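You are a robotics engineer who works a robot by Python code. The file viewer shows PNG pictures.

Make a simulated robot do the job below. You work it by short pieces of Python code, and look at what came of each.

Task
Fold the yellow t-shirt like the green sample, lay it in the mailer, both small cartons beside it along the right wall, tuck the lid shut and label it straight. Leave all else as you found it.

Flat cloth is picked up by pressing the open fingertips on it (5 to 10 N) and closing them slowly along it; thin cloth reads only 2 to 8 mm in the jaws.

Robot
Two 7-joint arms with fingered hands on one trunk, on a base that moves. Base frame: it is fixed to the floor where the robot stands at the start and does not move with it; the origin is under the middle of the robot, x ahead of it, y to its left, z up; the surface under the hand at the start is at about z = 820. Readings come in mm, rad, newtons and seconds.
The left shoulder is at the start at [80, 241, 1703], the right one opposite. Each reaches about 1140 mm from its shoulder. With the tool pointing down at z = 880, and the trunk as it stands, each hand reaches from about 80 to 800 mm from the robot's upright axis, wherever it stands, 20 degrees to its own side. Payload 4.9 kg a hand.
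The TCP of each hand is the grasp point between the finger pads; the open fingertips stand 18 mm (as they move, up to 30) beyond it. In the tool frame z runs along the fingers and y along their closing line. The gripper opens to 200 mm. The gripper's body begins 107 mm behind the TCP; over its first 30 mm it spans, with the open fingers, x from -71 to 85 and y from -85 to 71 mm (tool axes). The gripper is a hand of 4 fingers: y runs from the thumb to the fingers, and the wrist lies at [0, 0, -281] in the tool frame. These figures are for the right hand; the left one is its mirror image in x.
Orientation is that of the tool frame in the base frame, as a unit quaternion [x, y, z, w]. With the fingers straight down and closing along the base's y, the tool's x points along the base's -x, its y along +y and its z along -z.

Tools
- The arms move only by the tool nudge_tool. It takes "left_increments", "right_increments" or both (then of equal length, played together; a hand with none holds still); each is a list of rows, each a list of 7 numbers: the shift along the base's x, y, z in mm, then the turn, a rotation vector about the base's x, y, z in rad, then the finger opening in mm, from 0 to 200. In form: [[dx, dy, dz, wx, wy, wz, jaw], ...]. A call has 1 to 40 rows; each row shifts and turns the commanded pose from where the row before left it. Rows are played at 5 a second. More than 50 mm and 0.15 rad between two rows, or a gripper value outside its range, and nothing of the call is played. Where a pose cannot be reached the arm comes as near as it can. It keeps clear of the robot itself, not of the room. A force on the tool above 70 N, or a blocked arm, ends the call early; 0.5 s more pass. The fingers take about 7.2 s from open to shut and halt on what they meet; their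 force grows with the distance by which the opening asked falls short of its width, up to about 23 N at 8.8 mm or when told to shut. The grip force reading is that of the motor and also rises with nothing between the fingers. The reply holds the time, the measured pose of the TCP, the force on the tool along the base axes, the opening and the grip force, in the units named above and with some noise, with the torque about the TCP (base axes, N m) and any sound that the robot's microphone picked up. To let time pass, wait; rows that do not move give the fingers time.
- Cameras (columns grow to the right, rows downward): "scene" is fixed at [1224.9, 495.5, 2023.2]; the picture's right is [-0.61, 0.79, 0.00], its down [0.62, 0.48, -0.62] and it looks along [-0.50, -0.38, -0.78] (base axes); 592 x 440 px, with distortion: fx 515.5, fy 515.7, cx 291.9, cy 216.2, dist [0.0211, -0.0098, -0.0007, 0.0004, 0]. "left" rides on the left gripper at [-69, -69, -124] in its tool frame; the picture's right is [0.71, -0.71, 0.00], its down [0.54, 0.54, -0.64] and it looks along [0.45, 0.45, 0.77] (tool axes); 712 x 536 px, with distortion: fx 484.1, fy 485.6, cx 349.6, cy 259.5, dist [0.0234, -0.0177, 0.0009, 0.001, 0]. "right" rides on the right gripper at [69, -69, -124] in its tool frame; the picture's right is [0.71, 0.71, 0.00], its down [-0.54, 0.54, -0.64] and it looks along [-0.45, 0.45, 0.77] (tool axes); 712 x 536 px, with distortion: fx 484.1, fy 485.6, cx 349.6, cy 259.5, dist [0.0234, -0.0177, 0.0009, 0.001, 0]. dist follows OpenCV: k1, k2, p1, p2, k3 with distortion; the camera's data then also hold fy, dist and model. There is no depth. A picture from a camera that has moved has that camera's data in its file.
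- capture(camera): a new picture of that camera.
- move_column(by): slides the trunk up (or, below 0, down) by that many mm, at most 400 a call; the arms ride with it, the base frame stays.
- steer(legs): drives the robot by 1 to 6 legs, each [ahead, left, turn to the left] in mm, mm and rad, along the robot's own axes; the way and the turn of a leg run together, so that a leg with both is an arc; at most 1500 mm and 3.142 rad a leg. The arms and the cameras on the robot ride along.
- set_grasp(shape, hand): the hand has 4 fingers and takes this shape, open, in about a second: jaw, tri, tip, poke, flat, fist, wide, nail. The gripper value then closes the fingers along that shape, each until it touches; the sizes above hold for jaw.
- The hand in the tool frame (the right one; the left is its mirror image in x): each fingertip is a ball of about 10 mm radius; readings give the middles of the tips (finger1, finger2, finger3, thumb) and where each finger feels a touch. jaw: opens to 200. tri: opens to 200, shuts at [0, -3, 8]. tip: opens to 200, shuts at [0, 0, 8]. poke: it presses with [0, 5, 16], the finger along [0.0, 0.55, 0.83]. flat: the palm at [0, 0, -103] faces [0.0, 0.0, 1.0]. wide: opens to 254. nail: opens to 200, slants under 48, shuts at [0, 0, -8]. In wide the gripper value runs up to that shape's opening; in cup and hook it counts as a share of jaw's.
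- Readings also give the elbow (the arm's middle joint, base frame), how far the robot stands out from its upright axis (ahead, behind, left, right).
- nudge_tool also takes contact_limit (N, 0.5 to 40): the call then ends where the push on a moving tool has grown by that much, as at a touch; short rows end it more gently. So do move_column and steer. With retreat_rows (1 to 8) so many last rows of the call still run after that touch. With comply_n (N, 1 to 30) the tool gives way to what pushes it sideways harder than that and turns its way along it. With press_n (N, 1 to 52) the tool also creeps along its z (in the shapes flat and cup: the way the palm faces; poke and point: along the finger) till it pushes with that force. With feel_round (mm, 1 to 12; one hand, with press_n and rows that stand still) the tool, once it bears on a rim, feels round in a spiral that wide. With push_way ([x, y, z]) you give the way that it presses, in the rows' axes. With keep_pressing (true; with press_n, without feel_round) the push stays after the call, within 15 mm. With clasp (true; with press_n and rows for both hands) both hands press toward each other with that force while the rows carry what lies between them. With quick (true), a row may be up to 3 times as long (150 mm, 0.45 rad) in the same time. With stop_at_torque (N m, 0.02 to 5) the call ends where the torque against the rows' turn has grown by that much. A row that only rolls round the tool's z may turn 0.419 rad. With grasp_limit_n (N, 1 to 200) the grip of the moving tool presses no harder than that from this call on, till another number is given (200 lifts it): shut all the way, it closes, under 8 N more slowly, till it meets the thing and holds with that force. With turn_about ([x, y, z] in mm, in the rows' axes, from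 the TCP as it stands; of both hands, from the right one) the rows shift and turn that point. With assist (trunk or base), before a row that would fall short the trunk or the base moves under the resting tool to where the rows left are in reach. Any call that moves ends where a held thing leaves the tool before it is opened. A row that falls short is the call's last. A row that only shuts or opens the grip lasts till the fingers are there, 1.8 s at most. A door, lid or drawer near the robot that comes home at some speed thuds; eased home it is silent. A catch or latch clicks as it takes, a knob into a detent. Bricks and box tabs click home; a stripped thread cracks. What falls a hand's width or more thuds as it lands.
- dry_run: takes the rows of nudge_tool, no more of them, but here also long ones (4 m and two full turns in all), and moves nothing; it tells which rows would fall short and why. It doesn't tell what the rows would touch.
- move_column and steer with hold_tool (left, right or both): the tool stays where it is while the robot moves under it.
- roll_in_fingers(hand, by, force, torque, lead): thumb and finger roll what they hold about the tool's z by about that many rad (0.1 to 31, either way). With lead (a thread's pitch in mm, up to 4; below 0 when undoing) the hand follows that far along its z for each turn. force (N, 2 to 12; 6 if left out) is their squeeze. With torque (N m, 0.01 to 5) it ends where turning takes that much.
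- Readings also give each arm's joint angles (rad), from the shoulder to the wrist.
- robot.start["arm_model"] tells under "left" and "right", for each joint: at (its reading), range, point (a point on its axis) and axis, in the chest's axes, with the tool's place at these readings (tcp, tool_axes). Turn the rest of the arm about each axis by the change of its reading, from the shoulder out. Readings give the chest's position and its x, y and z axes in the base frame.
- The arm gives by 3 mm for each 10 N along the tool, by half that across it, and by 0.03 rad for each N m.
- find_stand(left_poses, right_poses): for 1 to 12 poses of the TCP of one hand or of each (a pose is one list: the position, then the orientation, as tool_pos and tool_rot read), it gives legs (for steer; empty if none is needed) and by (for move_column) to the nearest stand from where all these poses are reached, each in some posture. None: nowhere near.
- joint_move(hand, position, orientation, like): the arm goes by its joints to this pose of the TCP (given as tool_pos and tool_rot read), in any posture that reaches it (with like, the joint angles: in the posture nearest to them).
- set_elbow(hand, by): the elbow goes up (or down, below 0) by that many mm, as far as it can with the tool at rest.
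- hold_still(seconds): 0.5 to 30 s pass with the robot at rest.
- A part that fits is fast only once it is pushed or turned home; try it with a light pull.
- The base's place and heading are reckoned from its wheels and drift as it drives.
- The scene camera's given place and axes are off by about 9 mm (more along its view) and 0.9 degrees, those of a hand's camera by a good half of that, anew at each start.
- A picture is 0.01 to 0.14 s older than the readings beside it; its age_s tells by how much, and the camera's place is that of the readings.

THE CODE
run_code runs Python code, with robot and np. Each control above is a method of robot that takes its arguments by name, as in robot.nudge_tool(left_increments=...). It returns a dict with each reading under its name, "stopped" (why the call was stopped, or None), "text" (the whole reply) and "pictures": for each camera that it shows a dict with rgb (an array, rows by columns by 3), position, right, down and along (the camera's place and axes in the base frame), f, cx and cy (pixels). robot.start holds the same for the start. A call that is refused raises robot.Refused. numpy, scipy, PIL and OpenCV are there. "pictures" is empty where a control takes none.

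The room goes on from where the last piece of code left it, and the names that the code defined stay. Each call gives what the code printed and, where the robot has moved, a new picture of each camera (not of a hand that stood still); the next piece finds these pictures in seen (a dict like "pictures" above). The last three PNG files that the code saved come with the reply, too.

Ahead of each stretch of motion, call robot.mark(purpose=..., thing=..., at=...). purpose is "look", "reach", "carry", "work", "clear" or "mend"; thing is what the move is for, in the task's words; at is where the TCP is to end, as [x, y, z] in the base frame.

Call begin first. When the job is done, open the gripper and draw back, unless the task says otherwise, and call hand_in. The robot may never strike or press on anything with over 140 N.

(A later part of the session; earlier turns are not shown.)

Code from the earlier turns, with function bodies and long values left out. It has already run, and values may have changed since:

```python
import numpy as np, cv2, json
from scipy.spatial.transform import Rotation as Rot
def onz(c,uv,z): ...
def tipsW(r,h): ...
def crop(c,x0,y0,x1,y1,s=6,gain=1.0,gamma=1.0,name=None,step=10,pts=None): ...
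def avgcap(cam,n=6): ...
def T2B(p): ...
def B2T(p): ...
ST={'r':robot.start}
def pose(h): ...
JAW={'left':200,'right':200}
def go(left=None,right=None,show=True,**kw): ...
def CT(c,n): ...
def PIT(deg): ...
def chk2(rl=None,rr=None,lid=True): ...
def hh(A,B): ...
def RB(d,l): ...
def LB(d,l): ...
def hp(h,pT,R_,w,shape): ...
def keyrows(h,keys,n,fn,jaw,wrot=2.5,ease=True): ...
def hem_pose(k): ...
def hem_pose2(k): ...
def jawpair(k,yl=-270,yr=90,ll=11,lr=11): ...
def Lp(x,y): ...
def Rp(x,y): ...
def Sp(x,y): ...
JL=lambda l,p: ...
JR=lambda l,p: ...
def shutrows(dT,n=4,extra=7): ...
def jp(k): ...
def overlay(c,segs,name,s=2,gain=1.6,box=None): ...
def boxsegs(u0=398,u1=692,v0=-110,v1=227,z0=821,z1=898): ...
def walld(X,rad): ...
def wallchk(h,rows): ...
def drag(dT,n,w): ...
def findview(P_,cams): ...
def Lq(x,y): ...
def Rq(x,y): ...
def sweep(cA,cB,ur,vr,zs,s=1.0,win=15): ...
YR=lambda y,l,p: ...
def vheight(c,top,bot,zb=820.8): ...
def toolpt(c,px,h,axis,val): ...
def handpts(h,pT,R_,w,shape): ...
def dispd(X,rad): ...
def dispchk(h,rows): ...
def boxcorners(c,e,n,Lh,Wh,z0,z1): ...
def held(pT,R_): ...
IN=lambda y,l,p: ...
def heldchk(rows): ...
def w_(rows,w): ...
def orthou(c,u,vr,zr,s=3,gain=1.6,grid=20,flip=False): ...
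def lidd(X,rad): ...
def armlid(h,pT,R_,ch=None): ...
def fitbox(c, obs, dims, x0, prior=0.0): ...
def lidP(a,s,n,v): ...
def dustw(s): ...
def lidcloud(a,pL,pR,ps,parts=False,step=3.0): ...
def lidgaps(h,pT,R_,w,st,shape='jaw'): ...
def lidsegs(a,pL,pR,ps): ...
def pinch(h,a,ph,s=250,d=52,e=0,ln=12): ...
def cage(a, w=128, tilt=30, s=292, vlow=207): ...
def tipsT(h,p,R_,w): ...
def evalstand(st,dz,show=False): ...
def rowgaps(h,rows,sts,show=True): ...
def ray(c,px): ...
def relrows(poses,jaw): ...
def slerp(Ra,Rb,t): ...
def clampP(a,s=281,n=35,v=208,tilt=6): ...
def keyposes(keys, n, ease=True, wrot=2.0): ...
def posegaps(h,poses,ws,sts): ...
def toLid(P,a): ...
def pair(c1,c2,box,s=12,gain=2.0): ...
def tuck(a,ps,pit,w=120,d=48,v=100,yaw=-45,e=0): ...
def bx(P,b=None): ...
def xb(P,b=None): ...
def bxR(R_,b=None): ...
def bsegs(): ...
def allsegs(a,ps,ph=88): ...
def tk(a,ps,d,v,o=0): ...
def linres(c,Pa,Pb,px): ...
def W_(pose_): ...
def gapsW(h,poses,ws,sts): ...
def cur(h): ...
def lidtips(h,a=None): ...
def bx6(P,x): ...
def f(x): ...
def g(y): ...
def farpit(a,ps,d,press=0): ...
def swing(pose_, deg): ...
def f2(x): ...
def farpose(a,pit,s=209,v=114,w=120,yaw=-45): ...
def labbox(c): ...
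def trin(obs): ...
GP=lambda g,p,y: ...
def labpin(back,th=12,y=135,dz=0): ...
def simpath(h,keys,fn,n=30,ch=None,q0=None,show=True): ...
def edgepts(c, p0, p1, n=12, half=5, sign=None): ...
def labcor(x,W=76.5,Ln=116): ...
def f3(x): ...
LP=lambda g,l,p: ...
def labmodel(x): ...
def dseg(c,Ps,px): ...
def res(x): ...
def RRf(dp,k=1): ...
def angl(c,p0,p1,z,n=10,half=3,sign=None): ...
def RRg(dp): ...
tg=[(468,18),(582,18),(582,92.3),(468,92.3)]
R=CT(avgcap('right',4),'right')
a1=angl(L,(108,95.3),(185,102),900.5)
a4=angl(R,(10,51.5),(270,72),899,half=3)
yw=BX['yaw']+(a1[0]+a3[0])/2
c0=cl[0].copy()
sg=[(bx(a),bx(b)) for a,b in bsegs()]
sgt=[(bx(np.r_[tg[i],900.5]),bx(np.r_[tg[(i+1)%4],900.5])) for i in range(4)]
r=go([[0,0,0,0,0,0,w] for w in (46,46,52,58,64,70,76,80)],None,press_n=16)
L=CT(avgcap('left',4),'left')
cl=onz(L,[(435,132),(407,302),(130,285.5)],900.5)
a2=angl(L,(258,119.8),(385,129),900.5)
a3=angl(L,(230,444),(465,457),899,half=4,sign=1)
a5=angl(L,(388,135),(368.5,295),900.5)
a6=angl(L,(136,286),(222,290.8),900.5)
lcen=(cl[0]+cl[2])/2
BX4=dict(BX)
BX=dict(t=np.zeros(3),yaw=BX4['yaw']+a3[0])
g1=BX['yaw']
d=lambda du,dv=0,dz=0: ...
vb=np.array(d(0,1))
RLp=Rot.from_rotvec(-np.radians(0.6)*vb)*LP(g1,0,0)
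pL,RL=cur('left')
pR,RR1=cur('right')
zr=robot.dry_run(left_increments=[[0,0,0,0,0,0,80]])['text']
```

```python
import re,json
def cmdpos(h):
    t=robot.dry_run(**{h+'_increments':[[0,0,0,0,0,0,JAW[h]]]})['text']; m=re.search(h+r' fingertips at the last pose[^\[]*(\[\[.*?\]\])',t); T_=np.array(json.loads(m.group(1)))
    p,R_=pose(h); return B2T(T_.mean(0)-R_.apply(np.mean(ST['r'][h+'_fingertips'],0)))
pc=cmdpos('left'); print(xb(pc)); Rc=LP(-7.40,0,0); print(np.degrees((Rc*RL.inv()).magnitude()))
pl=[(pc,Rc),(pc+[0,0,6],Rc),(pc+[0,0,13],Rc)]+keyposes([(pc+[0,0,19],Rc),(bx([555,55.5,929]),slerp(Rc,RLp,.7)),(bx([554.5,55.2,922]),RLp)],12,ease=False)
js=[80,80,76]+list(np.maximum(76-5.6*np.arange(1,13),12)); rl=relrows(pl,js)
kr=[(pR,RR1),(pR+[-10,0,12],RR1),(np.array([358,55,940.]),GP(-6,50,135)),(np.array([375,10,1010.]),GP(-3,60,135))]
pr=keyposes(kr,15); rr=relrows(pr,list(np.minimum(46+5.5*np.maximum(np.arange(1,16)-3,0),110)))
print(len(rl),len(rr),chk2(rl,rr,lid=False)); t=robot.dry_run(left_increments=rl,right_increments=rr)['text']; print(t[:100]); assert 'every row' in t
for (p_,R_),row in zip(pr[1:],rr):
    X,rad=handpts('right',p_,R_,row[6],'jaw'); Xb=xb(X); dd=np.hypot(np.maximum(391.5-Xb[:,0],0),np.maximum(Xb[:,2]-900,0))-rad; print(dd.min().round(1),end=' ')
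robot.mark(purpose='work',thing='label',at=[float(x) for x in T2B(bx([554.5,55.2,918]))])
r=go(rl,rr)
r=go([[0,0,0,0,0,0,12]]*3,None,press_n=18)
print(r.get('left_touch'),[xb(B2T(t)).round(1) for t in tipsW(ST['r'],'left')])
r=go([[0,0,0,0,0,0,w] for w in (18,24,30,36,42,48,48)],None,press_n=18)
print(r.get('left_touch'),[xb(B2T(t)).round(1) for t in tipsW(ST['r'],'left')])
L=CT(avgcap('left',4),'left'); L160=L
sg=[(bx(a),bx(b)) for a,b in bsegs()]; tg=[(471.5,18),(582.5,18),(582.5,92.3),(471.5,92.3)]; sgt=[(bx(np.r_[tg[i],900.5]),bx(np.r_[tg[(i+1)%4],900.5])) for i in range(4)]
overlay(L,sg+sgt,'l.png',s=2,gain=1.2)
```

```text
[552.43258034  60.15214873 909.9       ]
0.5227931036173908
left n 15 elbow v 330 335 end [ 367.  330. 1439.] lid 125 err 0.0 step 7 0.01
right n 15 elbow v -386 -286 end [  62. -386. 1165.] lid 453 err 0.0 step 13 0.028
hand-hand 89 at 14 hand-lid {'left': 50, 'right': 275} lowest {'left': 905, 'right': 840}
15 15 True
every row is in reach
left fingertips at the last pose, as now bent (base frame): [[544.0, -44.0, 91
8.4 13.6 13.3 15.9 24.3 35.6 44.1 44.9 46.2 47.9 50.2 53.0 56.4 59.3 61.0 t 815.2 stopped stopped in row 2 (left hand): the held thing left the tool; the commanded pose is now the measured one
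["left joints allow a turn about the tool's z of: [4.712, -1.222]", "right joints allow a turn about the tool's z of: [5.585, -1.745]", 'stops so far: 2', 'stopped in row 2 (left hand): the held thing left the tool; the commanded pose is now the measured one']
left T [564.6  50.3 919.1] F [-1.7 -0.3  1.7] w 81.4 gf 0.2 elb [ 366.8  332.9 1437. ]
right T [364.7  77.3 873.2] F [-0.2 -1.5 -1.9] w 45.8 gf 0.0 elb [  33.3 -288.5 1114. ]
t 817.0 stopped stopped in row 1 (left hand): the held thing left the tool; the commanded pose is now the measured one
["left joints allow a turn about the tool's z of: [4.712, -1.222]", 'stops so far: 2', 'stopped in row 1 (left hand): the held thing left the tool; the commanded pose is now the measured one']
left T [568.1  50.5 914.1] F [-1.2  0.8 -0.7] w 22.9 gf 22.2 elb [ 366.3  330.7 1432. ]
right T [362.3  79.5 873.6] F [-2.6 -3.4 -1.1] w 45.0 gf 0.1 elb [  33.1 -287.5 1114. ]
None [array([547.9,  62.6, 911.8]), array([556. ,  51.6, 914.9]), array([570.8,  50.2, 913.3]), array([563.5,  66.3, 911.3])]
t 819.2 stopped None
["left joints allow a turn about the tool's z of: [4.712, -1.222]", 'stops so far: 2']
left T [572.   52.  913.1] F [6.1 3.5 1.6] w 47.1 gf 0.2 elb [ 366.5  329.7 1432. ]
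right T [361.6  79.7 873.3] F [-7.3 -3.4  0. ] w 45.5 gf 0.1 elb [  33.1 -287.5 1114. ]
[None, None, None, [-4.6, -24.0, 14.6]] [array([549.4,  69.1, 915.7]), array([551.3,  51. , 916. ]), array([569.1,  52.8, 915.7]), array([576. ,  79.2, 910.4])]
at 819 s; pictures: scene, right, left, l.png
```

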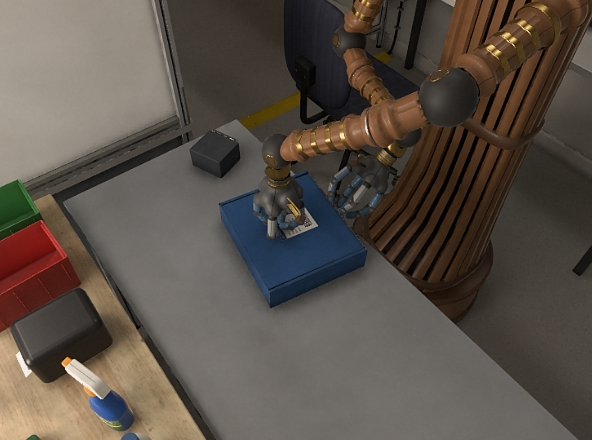

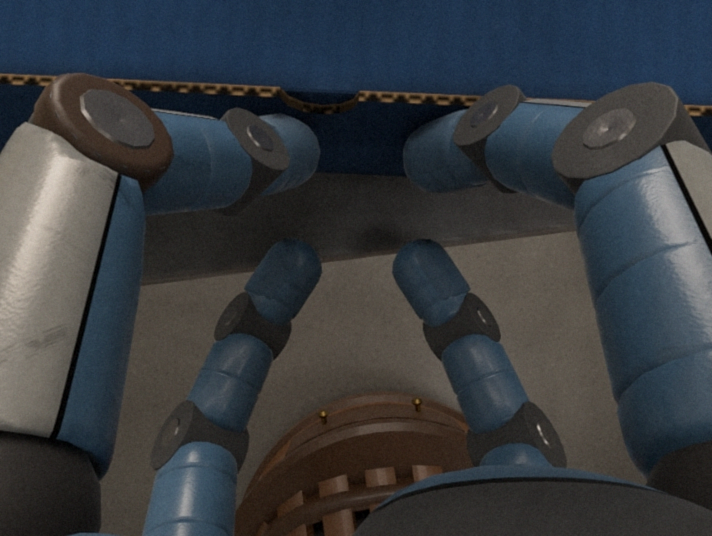

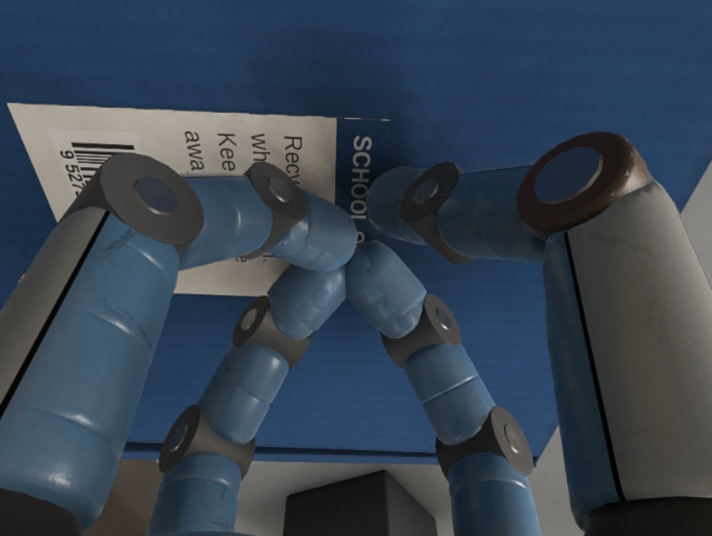

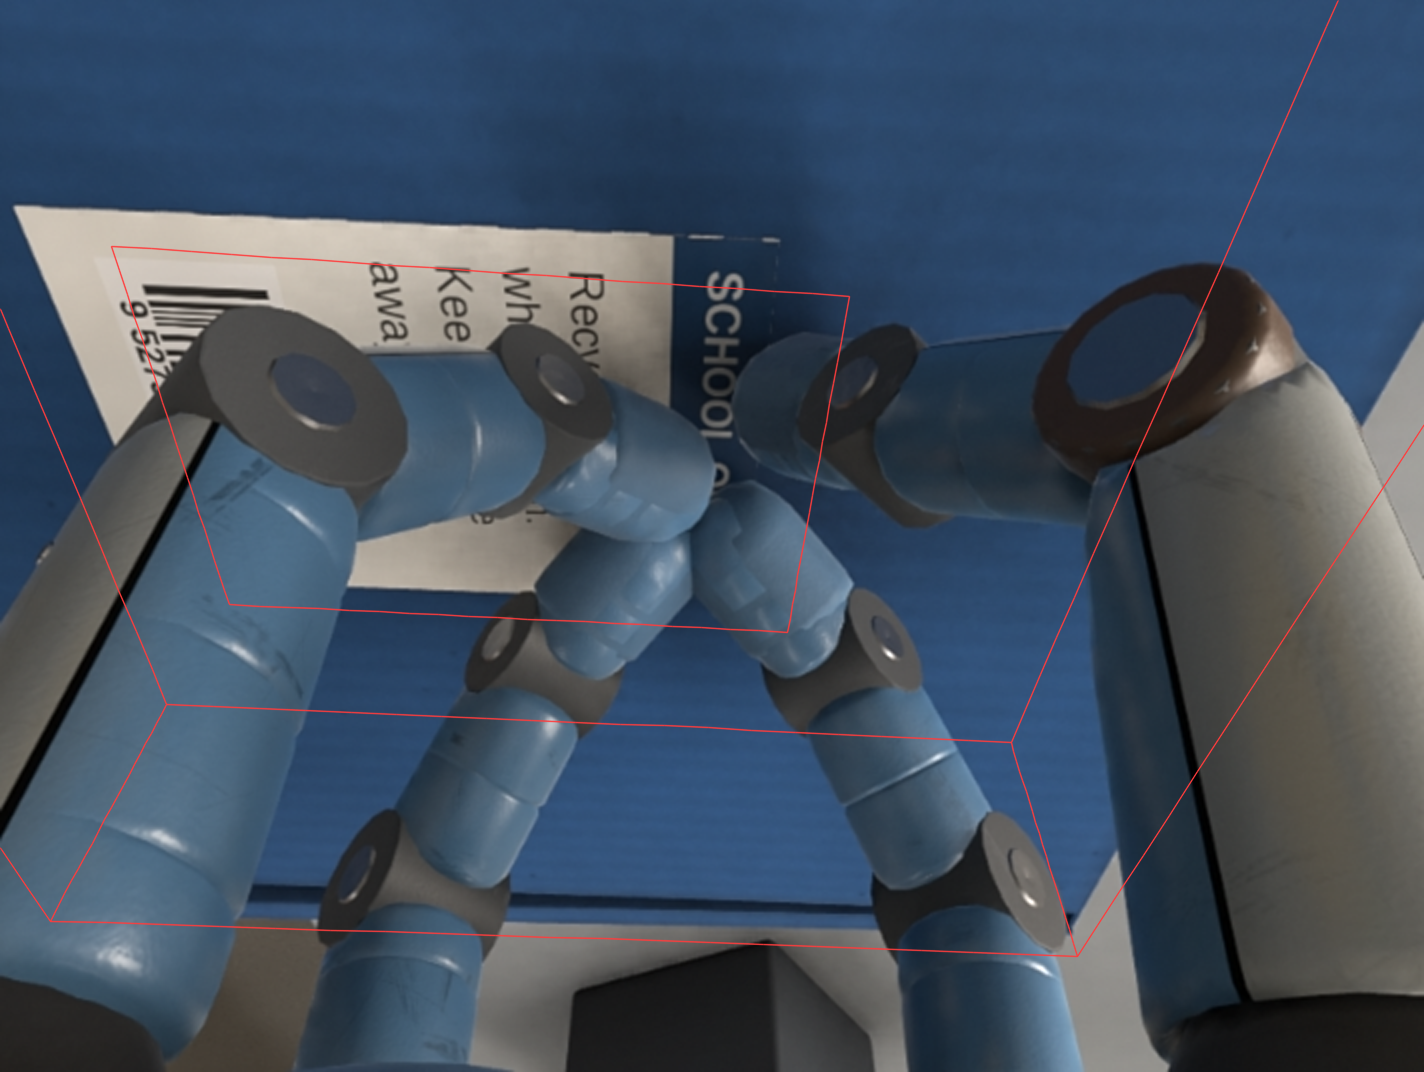

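```python
print(ST['r']['text'])
crop(L,230,90,480,330,s=5,name='l.png',gain=1.6,gamma=.8)
S=CT(avgcap('scene',4),'scene'); crop(S,235,165,375,275,s=9,name='s.png',gain=1.4,step=10)
```

```text
t: 819.2
left_tool_pos: [567.7, -86.9, 913.1]
left_tool_rot: [0.839, -0.545, 0.006, -0.006]
left_force: [6.8, 1.9, 1.6]
left_mean force: [-1.71, 1.66, 17.47]
left_torque: [-0.42, -0.37, -0.37]
left_gripper_width: 47.1
left_finger_force: 0.2
left_shape: jaw
left_fingertips: [[-13.3, 0.6, -2.7], [0.1, 13.1, -3.1], [12.4, 0.1, -2.6], [0.3, -24.2, 3.1]]
left_touch: [-, -, -, [-4.6, -24.0, 14.6]]
left_joint angles: [0.113, 1.393, -2.164, 1.161, -1.525, 0.955, 1.752]
left_elbow: [435.0, 232.0, 1432.0]
right_tool_pos: [370.2, -9.5, 873.3]
right_tool_rot: [0.775, -0.505, 0.371, -0.077]
right_force: [-7.9, -1.5, 0.0]
right_mean force: [-2.55, -1.83, -2.92]
right_torque: [0.29, -0.29, 0.24]
right_gripper_width: 45.5
right_finger_force: 0.1
right_shape: jaw
right_fingertips: [[31.4, 1.2, 6.8], [0.4, 32.5, 7.8], [-32.5, 0.1, 8.2], [0.2, -32.4, 8.4]]
right_touch: [[38.9, -4.3, 14.6], -, -, [6.5, -32.7, 19.7]]
right_joint angles: [1.061, 0.412, -2.299, 1.855, -0.471, -1.461, -2.473]
right_elbow: [-36.9, -287.0, 1114.0]
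left joints allow a turn about the tool's z of: [4.712, -1.222]
trunk travel left (down, up): [-553.0, 287.0]
robot x, y, heading: [-129.9, 107.9, -0.243]
stands out: [800.0, 300.0, 350.0, 440.0]
chest position: [-121.9, 104.6, 1534.3]
chest axes: [[0.9714, -0.2373, -0.0043], [0.2373, 0.9714, 0.0], [0.0041, -0.001, 1.0]]
stops so far: 2
at 819 s; pictures: l.png, s.png
```

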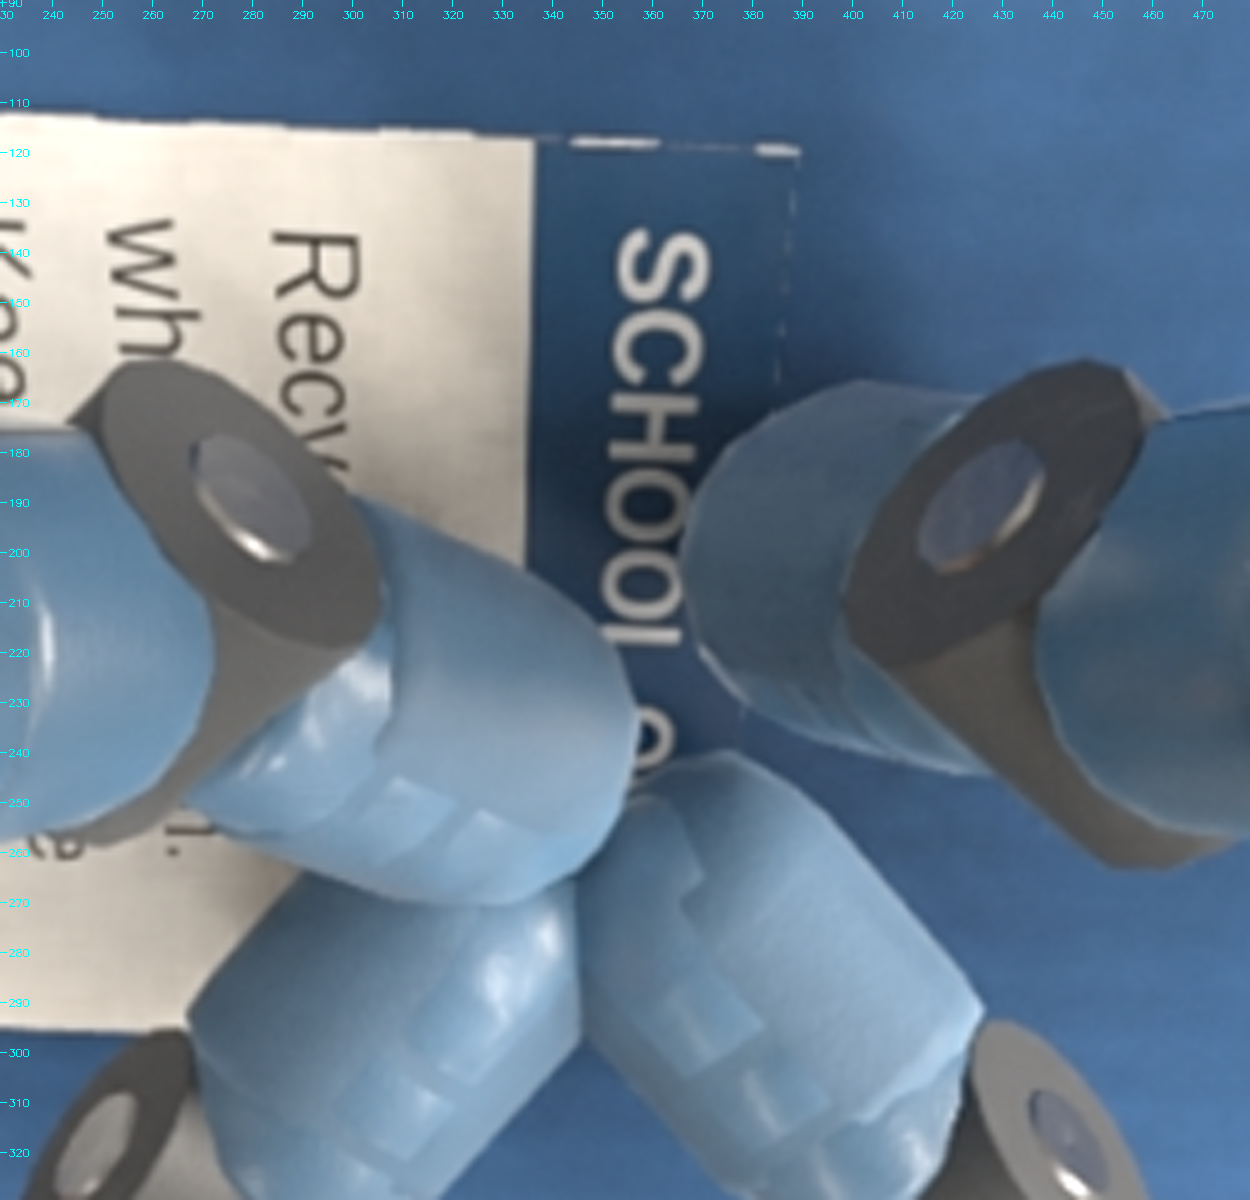

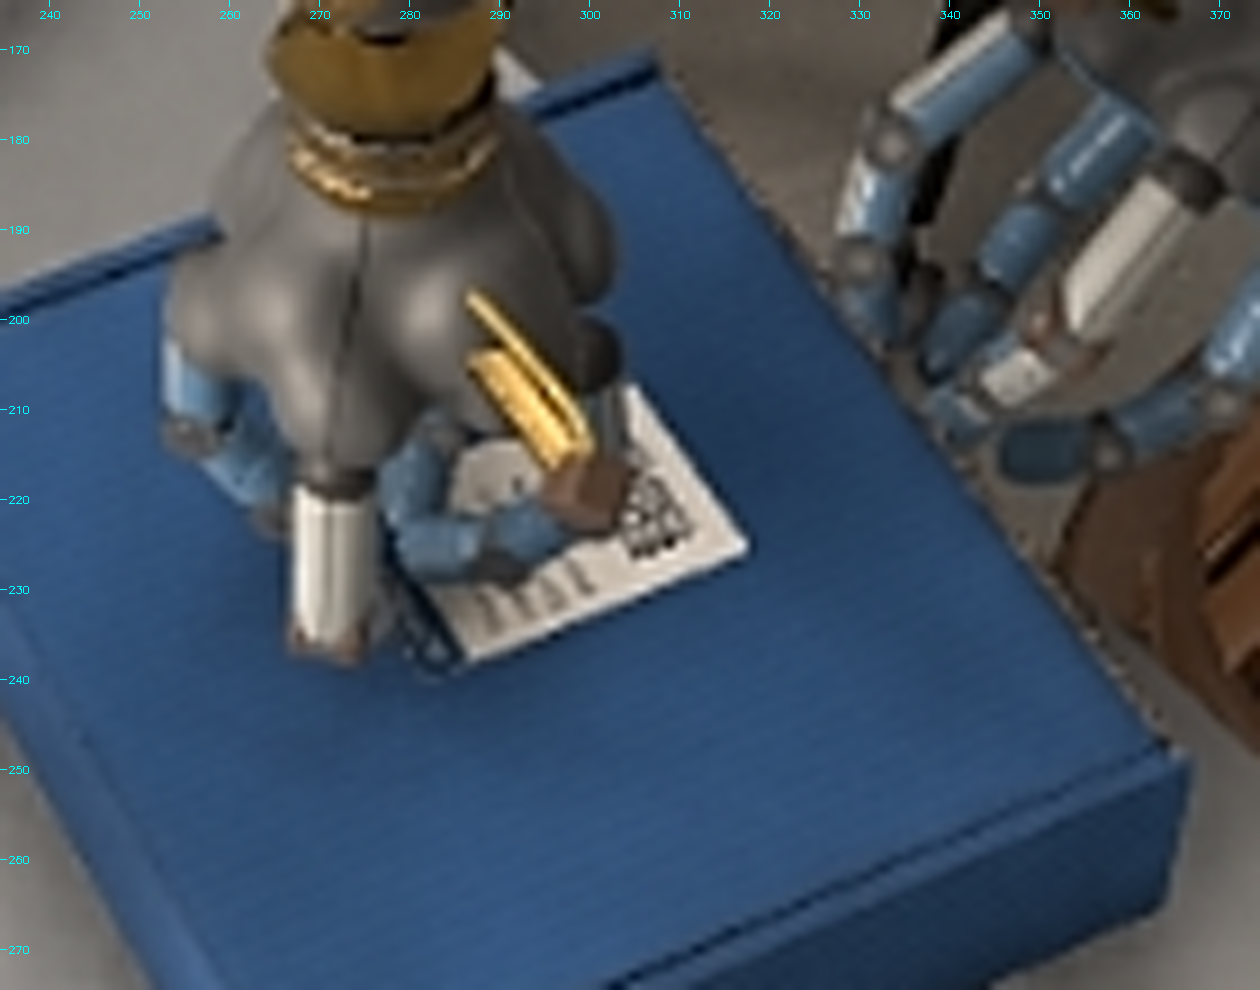

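```python
def play(PL=None,JLs=None,PR=None,JRs=None,tries=3,**kw):
    # absolute poses (table frame), without the start; goes on after a false 'held thing' stop
    k=0; n_=len(PL if PL is not None else PR)
    for _ in range(tries):
        rows={}
        for h,P_,J_ in (('left',PL,JLs),('right',PR,JRs)):
            rows[h]=None if P_ is None else relrows([(cmdpos(h),cur(h)[1])]+list(P_[k:]),list(J_[k:]))
        r=go(rows['left'],rows['right'],**kw)
        if not r['stopped']: return True
        m=re.search(r'stopped in row (\d+)',r['text'])
        if 'held thing' not in str(r['stopped'])+r['text'] or not m: return False
        k=min(k+int(m.group(1)),n_-1)
    return False
pL,RL=cur('left'); pR,RR1=cur('right'); print(xb(cmdpos('left')),xb(pL),xb(cmdpos('right')),xb(pR))
th=B2T(tipsW(ST['r'],'left')[3])-pL; th[2]=0; th/=np.linalg.norm(th); print(th)
PL=[(pL+th*a+[0,0,z],RL) for a,z in ((3,1.5),(6,4),(8,7),(9,10),(9,13),(9,16))]; JLs=[54,60,66,72,72,72]
PR=[(pR+np.array(x,float),RR1) for x in ((-3,0,0),(-7,0,2),(-11,0,6),(-14,-1,13),(-15,-2,22),(-16,-4,32))]; JRs=[46]*6
robot.mark(purpose='mend',thing='label',at=[float(x) for x in T2B(PL[-1][0])])
print(play(PL,JLs,PR,JRs)); r=ST['r']
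print(r.get('left_touch'),r['left_fingertips'])
L=CT(avgcap('left',4),'left'); R=CT(avgcap('right',4),'right'); L161,R161=L,R
overlay(L,sg+sgt,'l.png',s=2,gain=1.2)
```

```text
[556.29680177  59.19413374 911.6       ] [559.92361475  60.9423407  913.1       ] [348.1886458   45.65990241 873.        ] [348.18786612  46.67970602 873.3       ]
[0.79552633 0.60591902 0.        ]
t 821.0 stopped None
["left joints allow a turn about the tool's z of: [4.712, -1.222]", "right joints allow a turn about the tool's z of: [5.585, -1.745]", 'stops so far: 2']
left T [578.7  56.3 928. ] F [-3.1  1.2 -1. ] w 71.5 gf 0.0 elb [ 368.2  335.3 1440. ]
right T [346.6  75.2 905.3] F [ 0.8 -1.9 -2.2] w 45.2 gf 0.0 elb [  51.2 -302.6 1124. ]
True
[None, None, None, [-4.6, -24.0, 14.6]] [[-46.2, -0.4, 9.3], [0.1, 47.0, 7.6], [46.3, 0.1, 7.7], [0.3, -46.1, 8.3]]
at 821 s; pictures: scene, right, left, l.png
```

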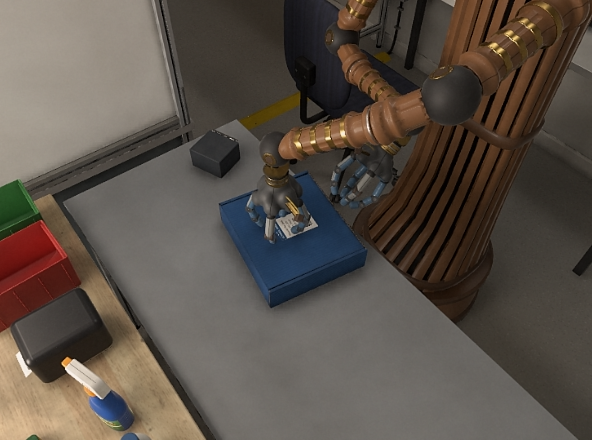

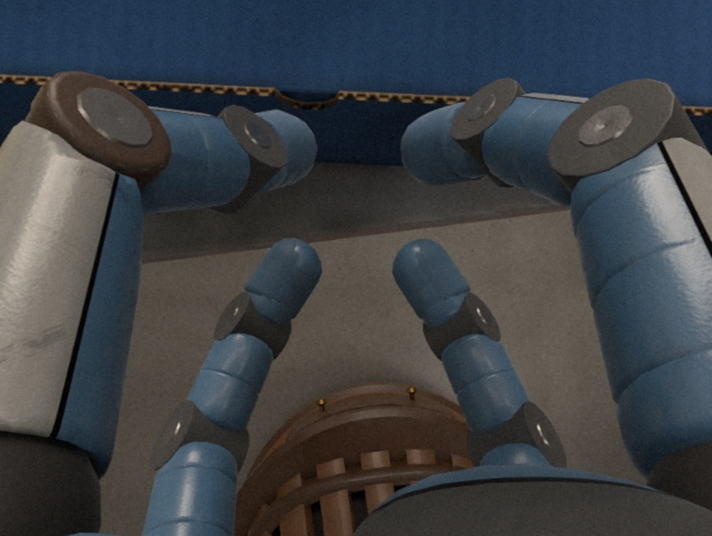

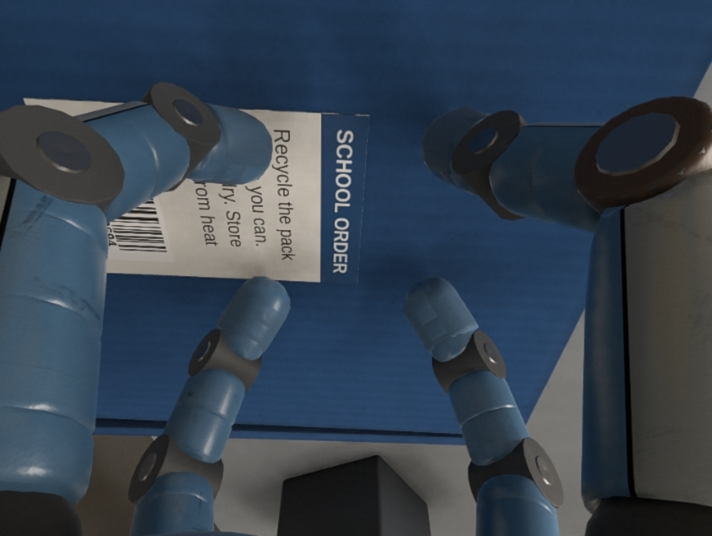

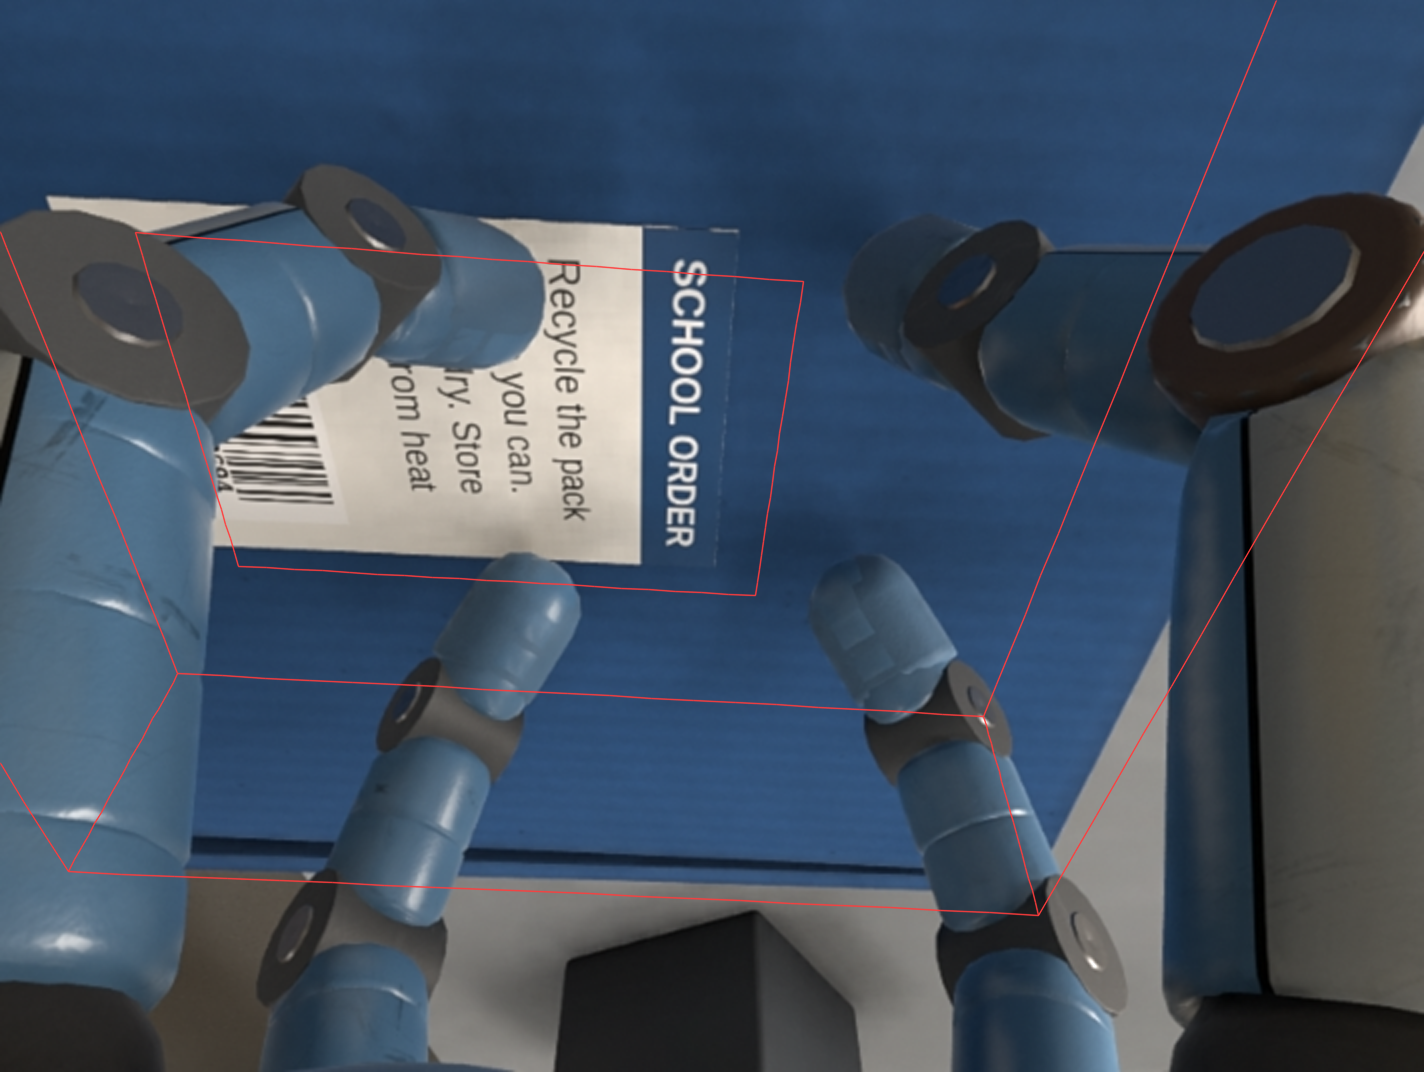

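```python
cl=onz(L,[(23.5,98),(369.5,115),(358,283)],900.5); print(xb(cl))
a2=angl(L,(225,107.3),(316,112.5),900.5); a3=angl(L,(240,432),(455,440),899,half=4,sign=1); a5=angl(L,(321.5,118),(320,277),900.5); a6=angl(L,(112,273.3),(235,278.3),900.5); print(a2,a3,a5,a6)
lcen=(cl[0]+cl[2])/2; lcen[2]=0; BX5=dict(BX); BX=dict(t=np.zeros(3),yaw=BX5['yaw']+a3[0]); BX['t']=lcen-bx([527,55.2,0]); g1=BX['yaw']; print(BX,xb(cl))
sg=[(bx(a),bx(b)) for a,b in bsegs()]; sgt=[(bx(np.r_[tg[i],900.5]),bx(np.r_[tg[(i+1)%4],900.5])) for i in range(4)]
print(bx([[391.5,-113.5,0],[391.5,227,0],[538.5,57,0]]).round())
S=CT(avgcap('scene',4),'scene'); overlay(S,sg+sgt,'s.png',s=4,gain=1.2,box=(180,120,420,330)); overlay(L,sg+sgt,'l.png',s=2,gain=1.2)
```

```text
[[459.28817826  97.34301268 900.5       ]
 [570.87597746 100.3700689  900.5       ]
 [573.50208973  25.82831192 900.5       ]]
(np.float64(0.69), array([538.5,  99.6]), np.float64(0.16)) (np.float64(1.76), array([577.7, -94.7]), np.float64(0.1)) (np.float64(1.74), array([555.9,  65.6]), np.float64(0.03)) (np.float64(1.16), array([495.5,  24.1]), np.float64(0.08))
{'t': array([2.56817513, 3.80823302, 0.        ]), 'yaw': np.float64(-9.593737380183256)} [[471.01819894  92.69440559 900.5       ]
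 [582.64632598  92.29284169 900.5       ]
 [582.98180106  17.70559441 900.5       ]]
[[368. -83.   0.]
 [424. 253.   0.]
 [541.  61.   0.]]
at 821 s; pictures: s.png, l.png
```

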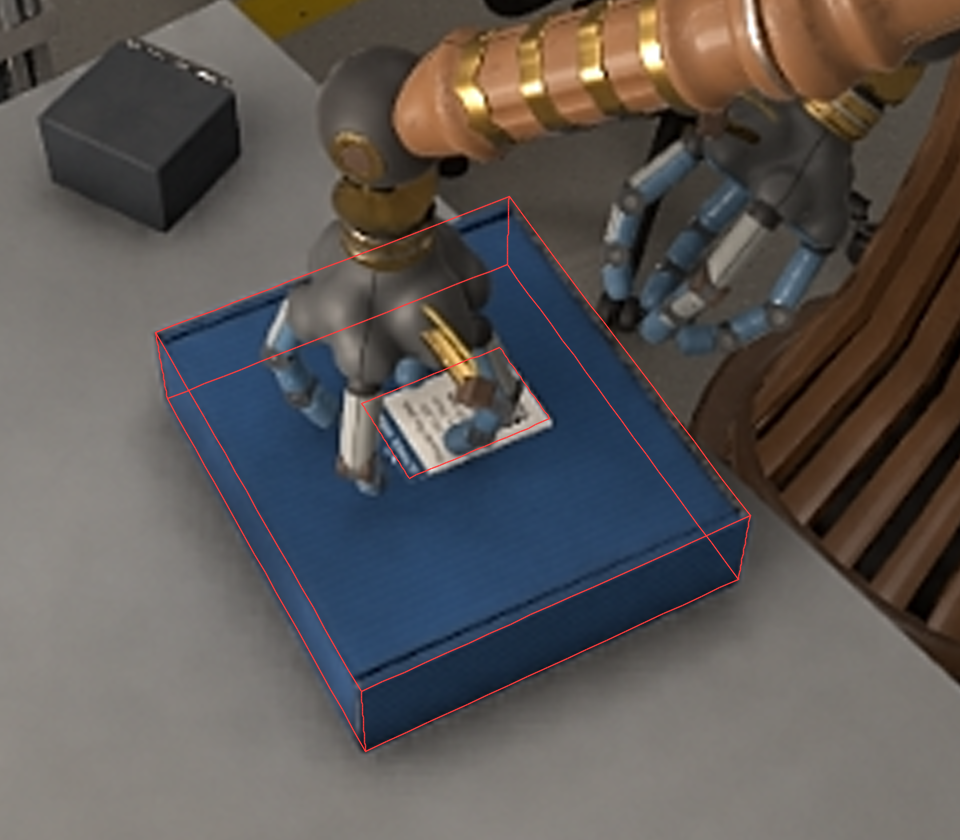

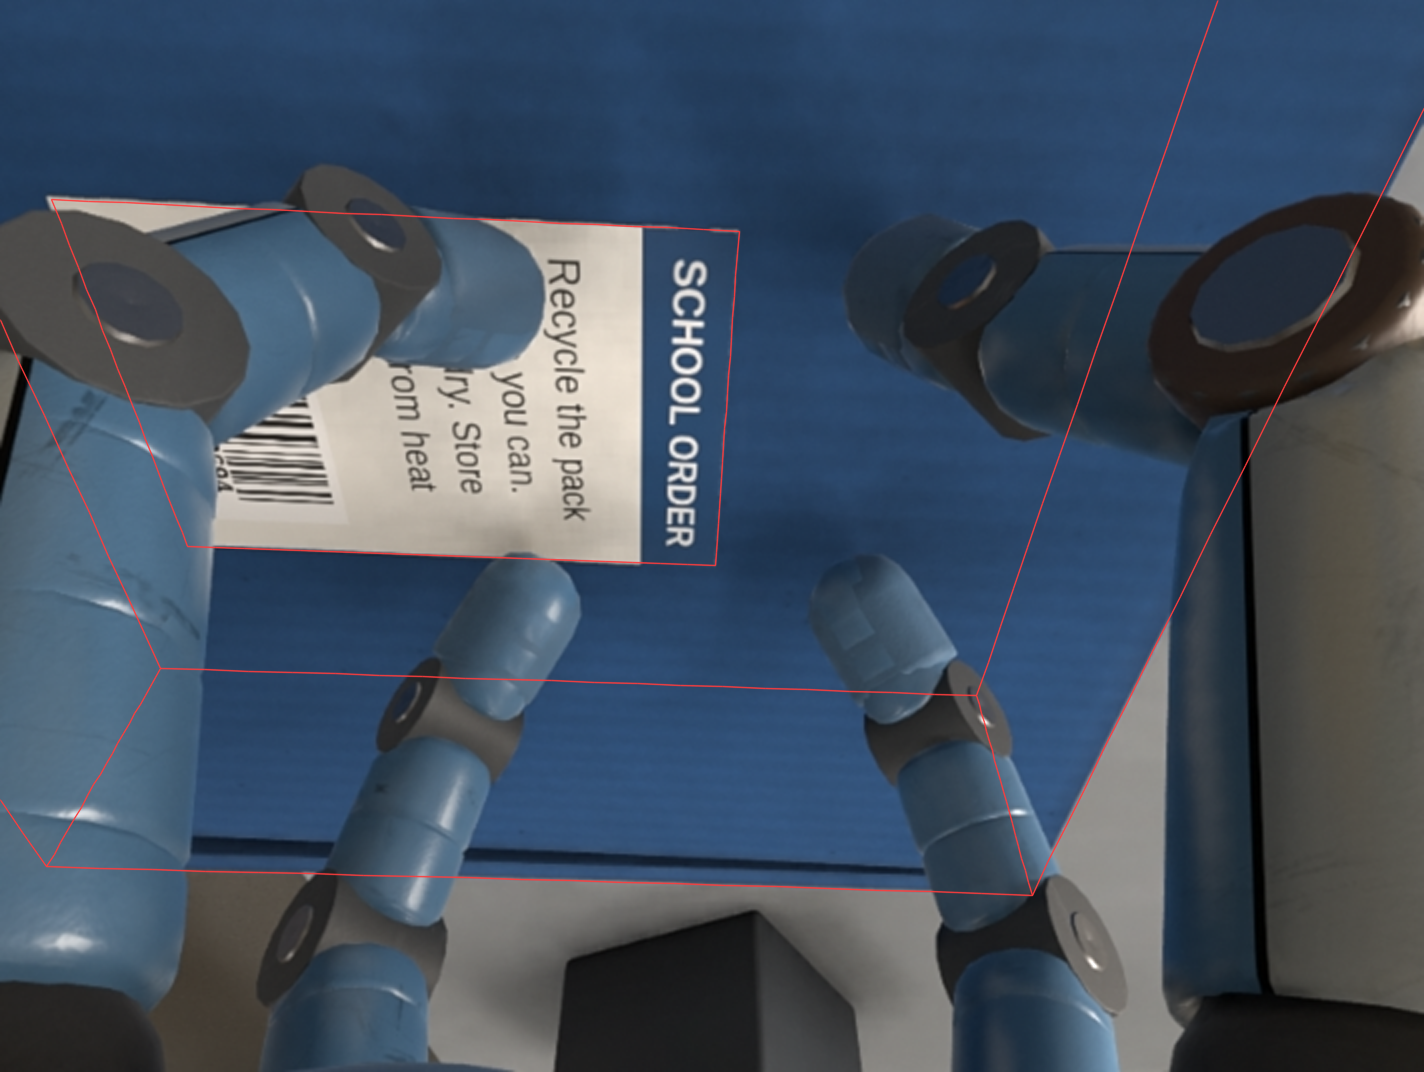

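```python
d=lambda du,dv=0,dz=0: list(T2B(bx([du,dv,dz]))-T2B(bx([0.,0,0])))
vb=np.array(d(0,1)); RLp=Rot.from_rotvec(-np.radians(0.6)*vb)*LP(g1,0,0)
pL,RL=cur('left'); pR,RR1=cur('right')
PL=keyposes([(pL,RL),(bx([565,50,929]),slerp(RL,RLp,.7)),(bx([559,42,925]),RLp)],10)[1:]+[(bx([559,42,z]),RLp) for z in (921,916.5,913,913,913)]
JLs=list(np.maximum(72-5.6*np.arange(1,16),20))
PR=keyposes([(pR,RR1),(np.array([352,55,955.]),GP(-6,51,135)),(np.array([370,5,1015.]),GP(-2,60,135))],15)[1:]; JRs=list(np.minimum(46+5.5*np.arange(1,16),120))
rl=relrows([(pL,RL)]+PL,JLs); rr=relrows([(pR,RR1)]+PR,JRs); print(chk2(rl,rr,lid=False)); t=robot.dry_run(left_increments=rl,right_increments=rr)['text']; assert 'every row' in t,t
robot.mark(purpose='work',thing='label',at=[float(x) for x in T2B(bx([559,42,918]))])
ok=play(PL,JLs,PR,JRs); r=ST['r']; print(ok,[l for l in r['text'].split('\n') if 'left_touch' in l or 'left_fingertips' in l or 'left_mean' in l],[xb(B2T(t)).round(1) for t in tipsW(r,'left')])
```

```text
left n 15 elbow v 327 335 end [ 367.  327. 1430.] lid 115 err 0.0 step 4 0.007
right n 15 elbow v -398 -304 end [  86. -398. 1181.] lid 471 err 0.0 step 10 0.022
hand-hand 84 at 14 hand-lid {'left': 42, 'right': 279} lowest {'left': 895, 'right': 876}
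True
t 825.3 stopped None
["left joints allow a turn about the tool's z of: [4.712, -1.222]", "right joints allow a turn about the tool's z of: [5.585, -1.571]", 'stops so far: 2']
left T [558.8  40.4 918.2] F [-4.6 -0.6 13.1] w 21.3 gf 0.0 elb [ 367.5  329.9 1437. ]
right T [ 370.4    4.1 1014.4] F [ 1.1 -3.4 -2.7] w 119.1 gf 0.1 elb [  86.1 -398.  1182. ]
True ['left_fingertips: [[-20.0, 0.0, 8.4], [-0.1, 19.7, 8.2], [20.4, 0.0, 7.7], [0.9, -19.8, 8.0]]', 'left_touch: [[-17.3, 1.1, 18.9], [-2.4, 16.9, 18.1], [18.2, 0.0, 18.2], [-1.3, -20.9, 19.2]]'] [array([545.3,  53.6, 909.6]), array([545.5,  25.7, 909.8]), array([574. ,  25.2, 910.7]), array([574.1,  53. , 910.4])]
at 825 s; pictures: scene, right, left
```

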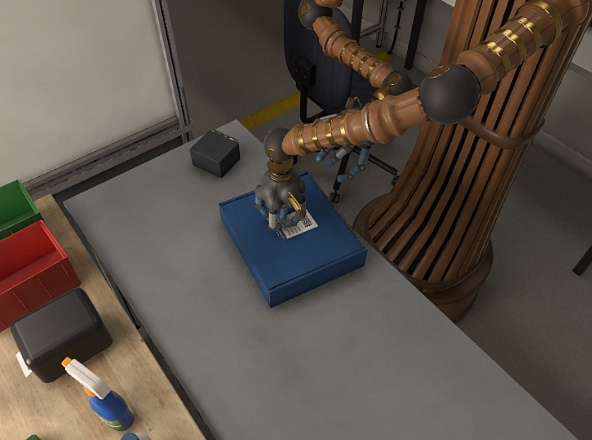

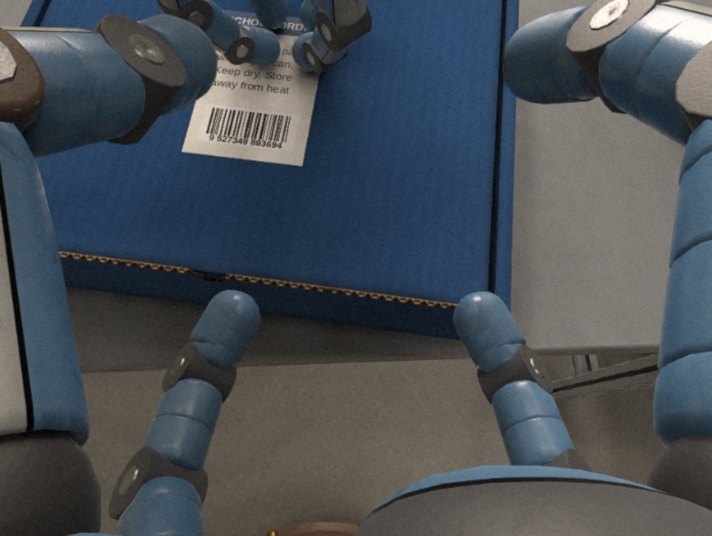

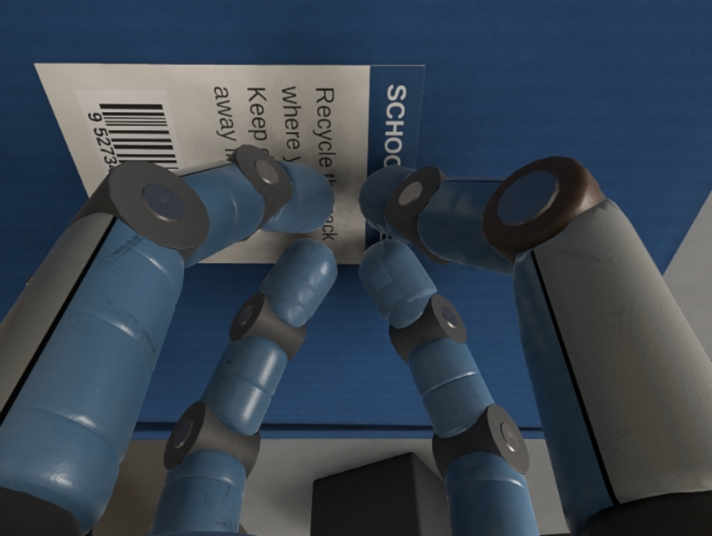

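```python
robot.mark(purpose='work',thing='label',at=[float(x) for x in T2B(bx([495,42,918]))])
at=np.array([559,42.])
for tgt in [(559,71.5),(516,71.5),(495,71.5),(495,42.5)]:
    dd=np.array(tgt)-at; at=np.array(tgt,float)
    rows=[d(0,0,6),d(0,0,6),d(*(dd*.3),2),d(*(dd*.45),0),d(*(dd*.25),-2),d(0,0,-4),d(0,0,-4.5),d(0,0,-3.5),d(0,0,0)]
    r=go([x+[0,0,0,20] for x in rows],None,show=False)
    print(r['stopped'],r['left_force'],[l for l in r['text'].split('\n') if 'left_touch' in l],[xb(B2T(t)).round().tolist() for t in tipsW(r,'left')])
    if r['stopped']: break
L=CT(avgcap('left',4),'left'); R=CT(avgcap('right',4),'right'); L162,R162=L,R
overlay(L,sg+sgt,'l.png',s=2,gain=1.2)
```

```text
None [-2.2, 0.1, 11.5] ['left_touch: [[-16.9, -0.3, 19.3], [0.6, 16.8, 18.9], [17.0, -1.6, 19.2], [-0.2, -21.2, 18.7]]'] [[546.0, 84.0, 909.0], [546.0, 57.0, 910.0], [574.0, 57.0, 911.0], [575.0, 84.0, 910.0]]
None [-1.5, 2.2, 10.5] ['left_touch: [[-17.8, 0.7, 19.1], -, [18.0, -0.4, 19.1], [0.6, -21.0, 19.3]]'] [[503.0, 84.0, 909.0], [502.0, 57.0, 909.0], [531.0, 57.0, 910.0], [531.0, 84.0, 910.0]]
None [-2.0, 1.6, 8.9] ['left_touch: [[-17.9, -0.9, 18.9], -, [17.3, -1.9, 19.3], [1.2, -20.9, 19.1]]'] [[481.0, 84.0, 908.0], [481.0, 57.0, 909.0], [508.0, 56.0, 909.0], [509.0, 84.0, 909.0]]
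None [-2.9, 2.5, 9.0] ['left_touch: [[-18.5, 1.6, 19.0], [2.1, 17.9, 18.8], [17.6, 1.0, 18.9], [0.2, -21.3, 18.9]]'] [[482.0, 56.0, 909.0], [481.0, 29.0, 908.0], [510.0, 29.0, 910.0], [509.0, 55.0, 909.0]]
at 834 s; pictures: scene, left, l.png
```

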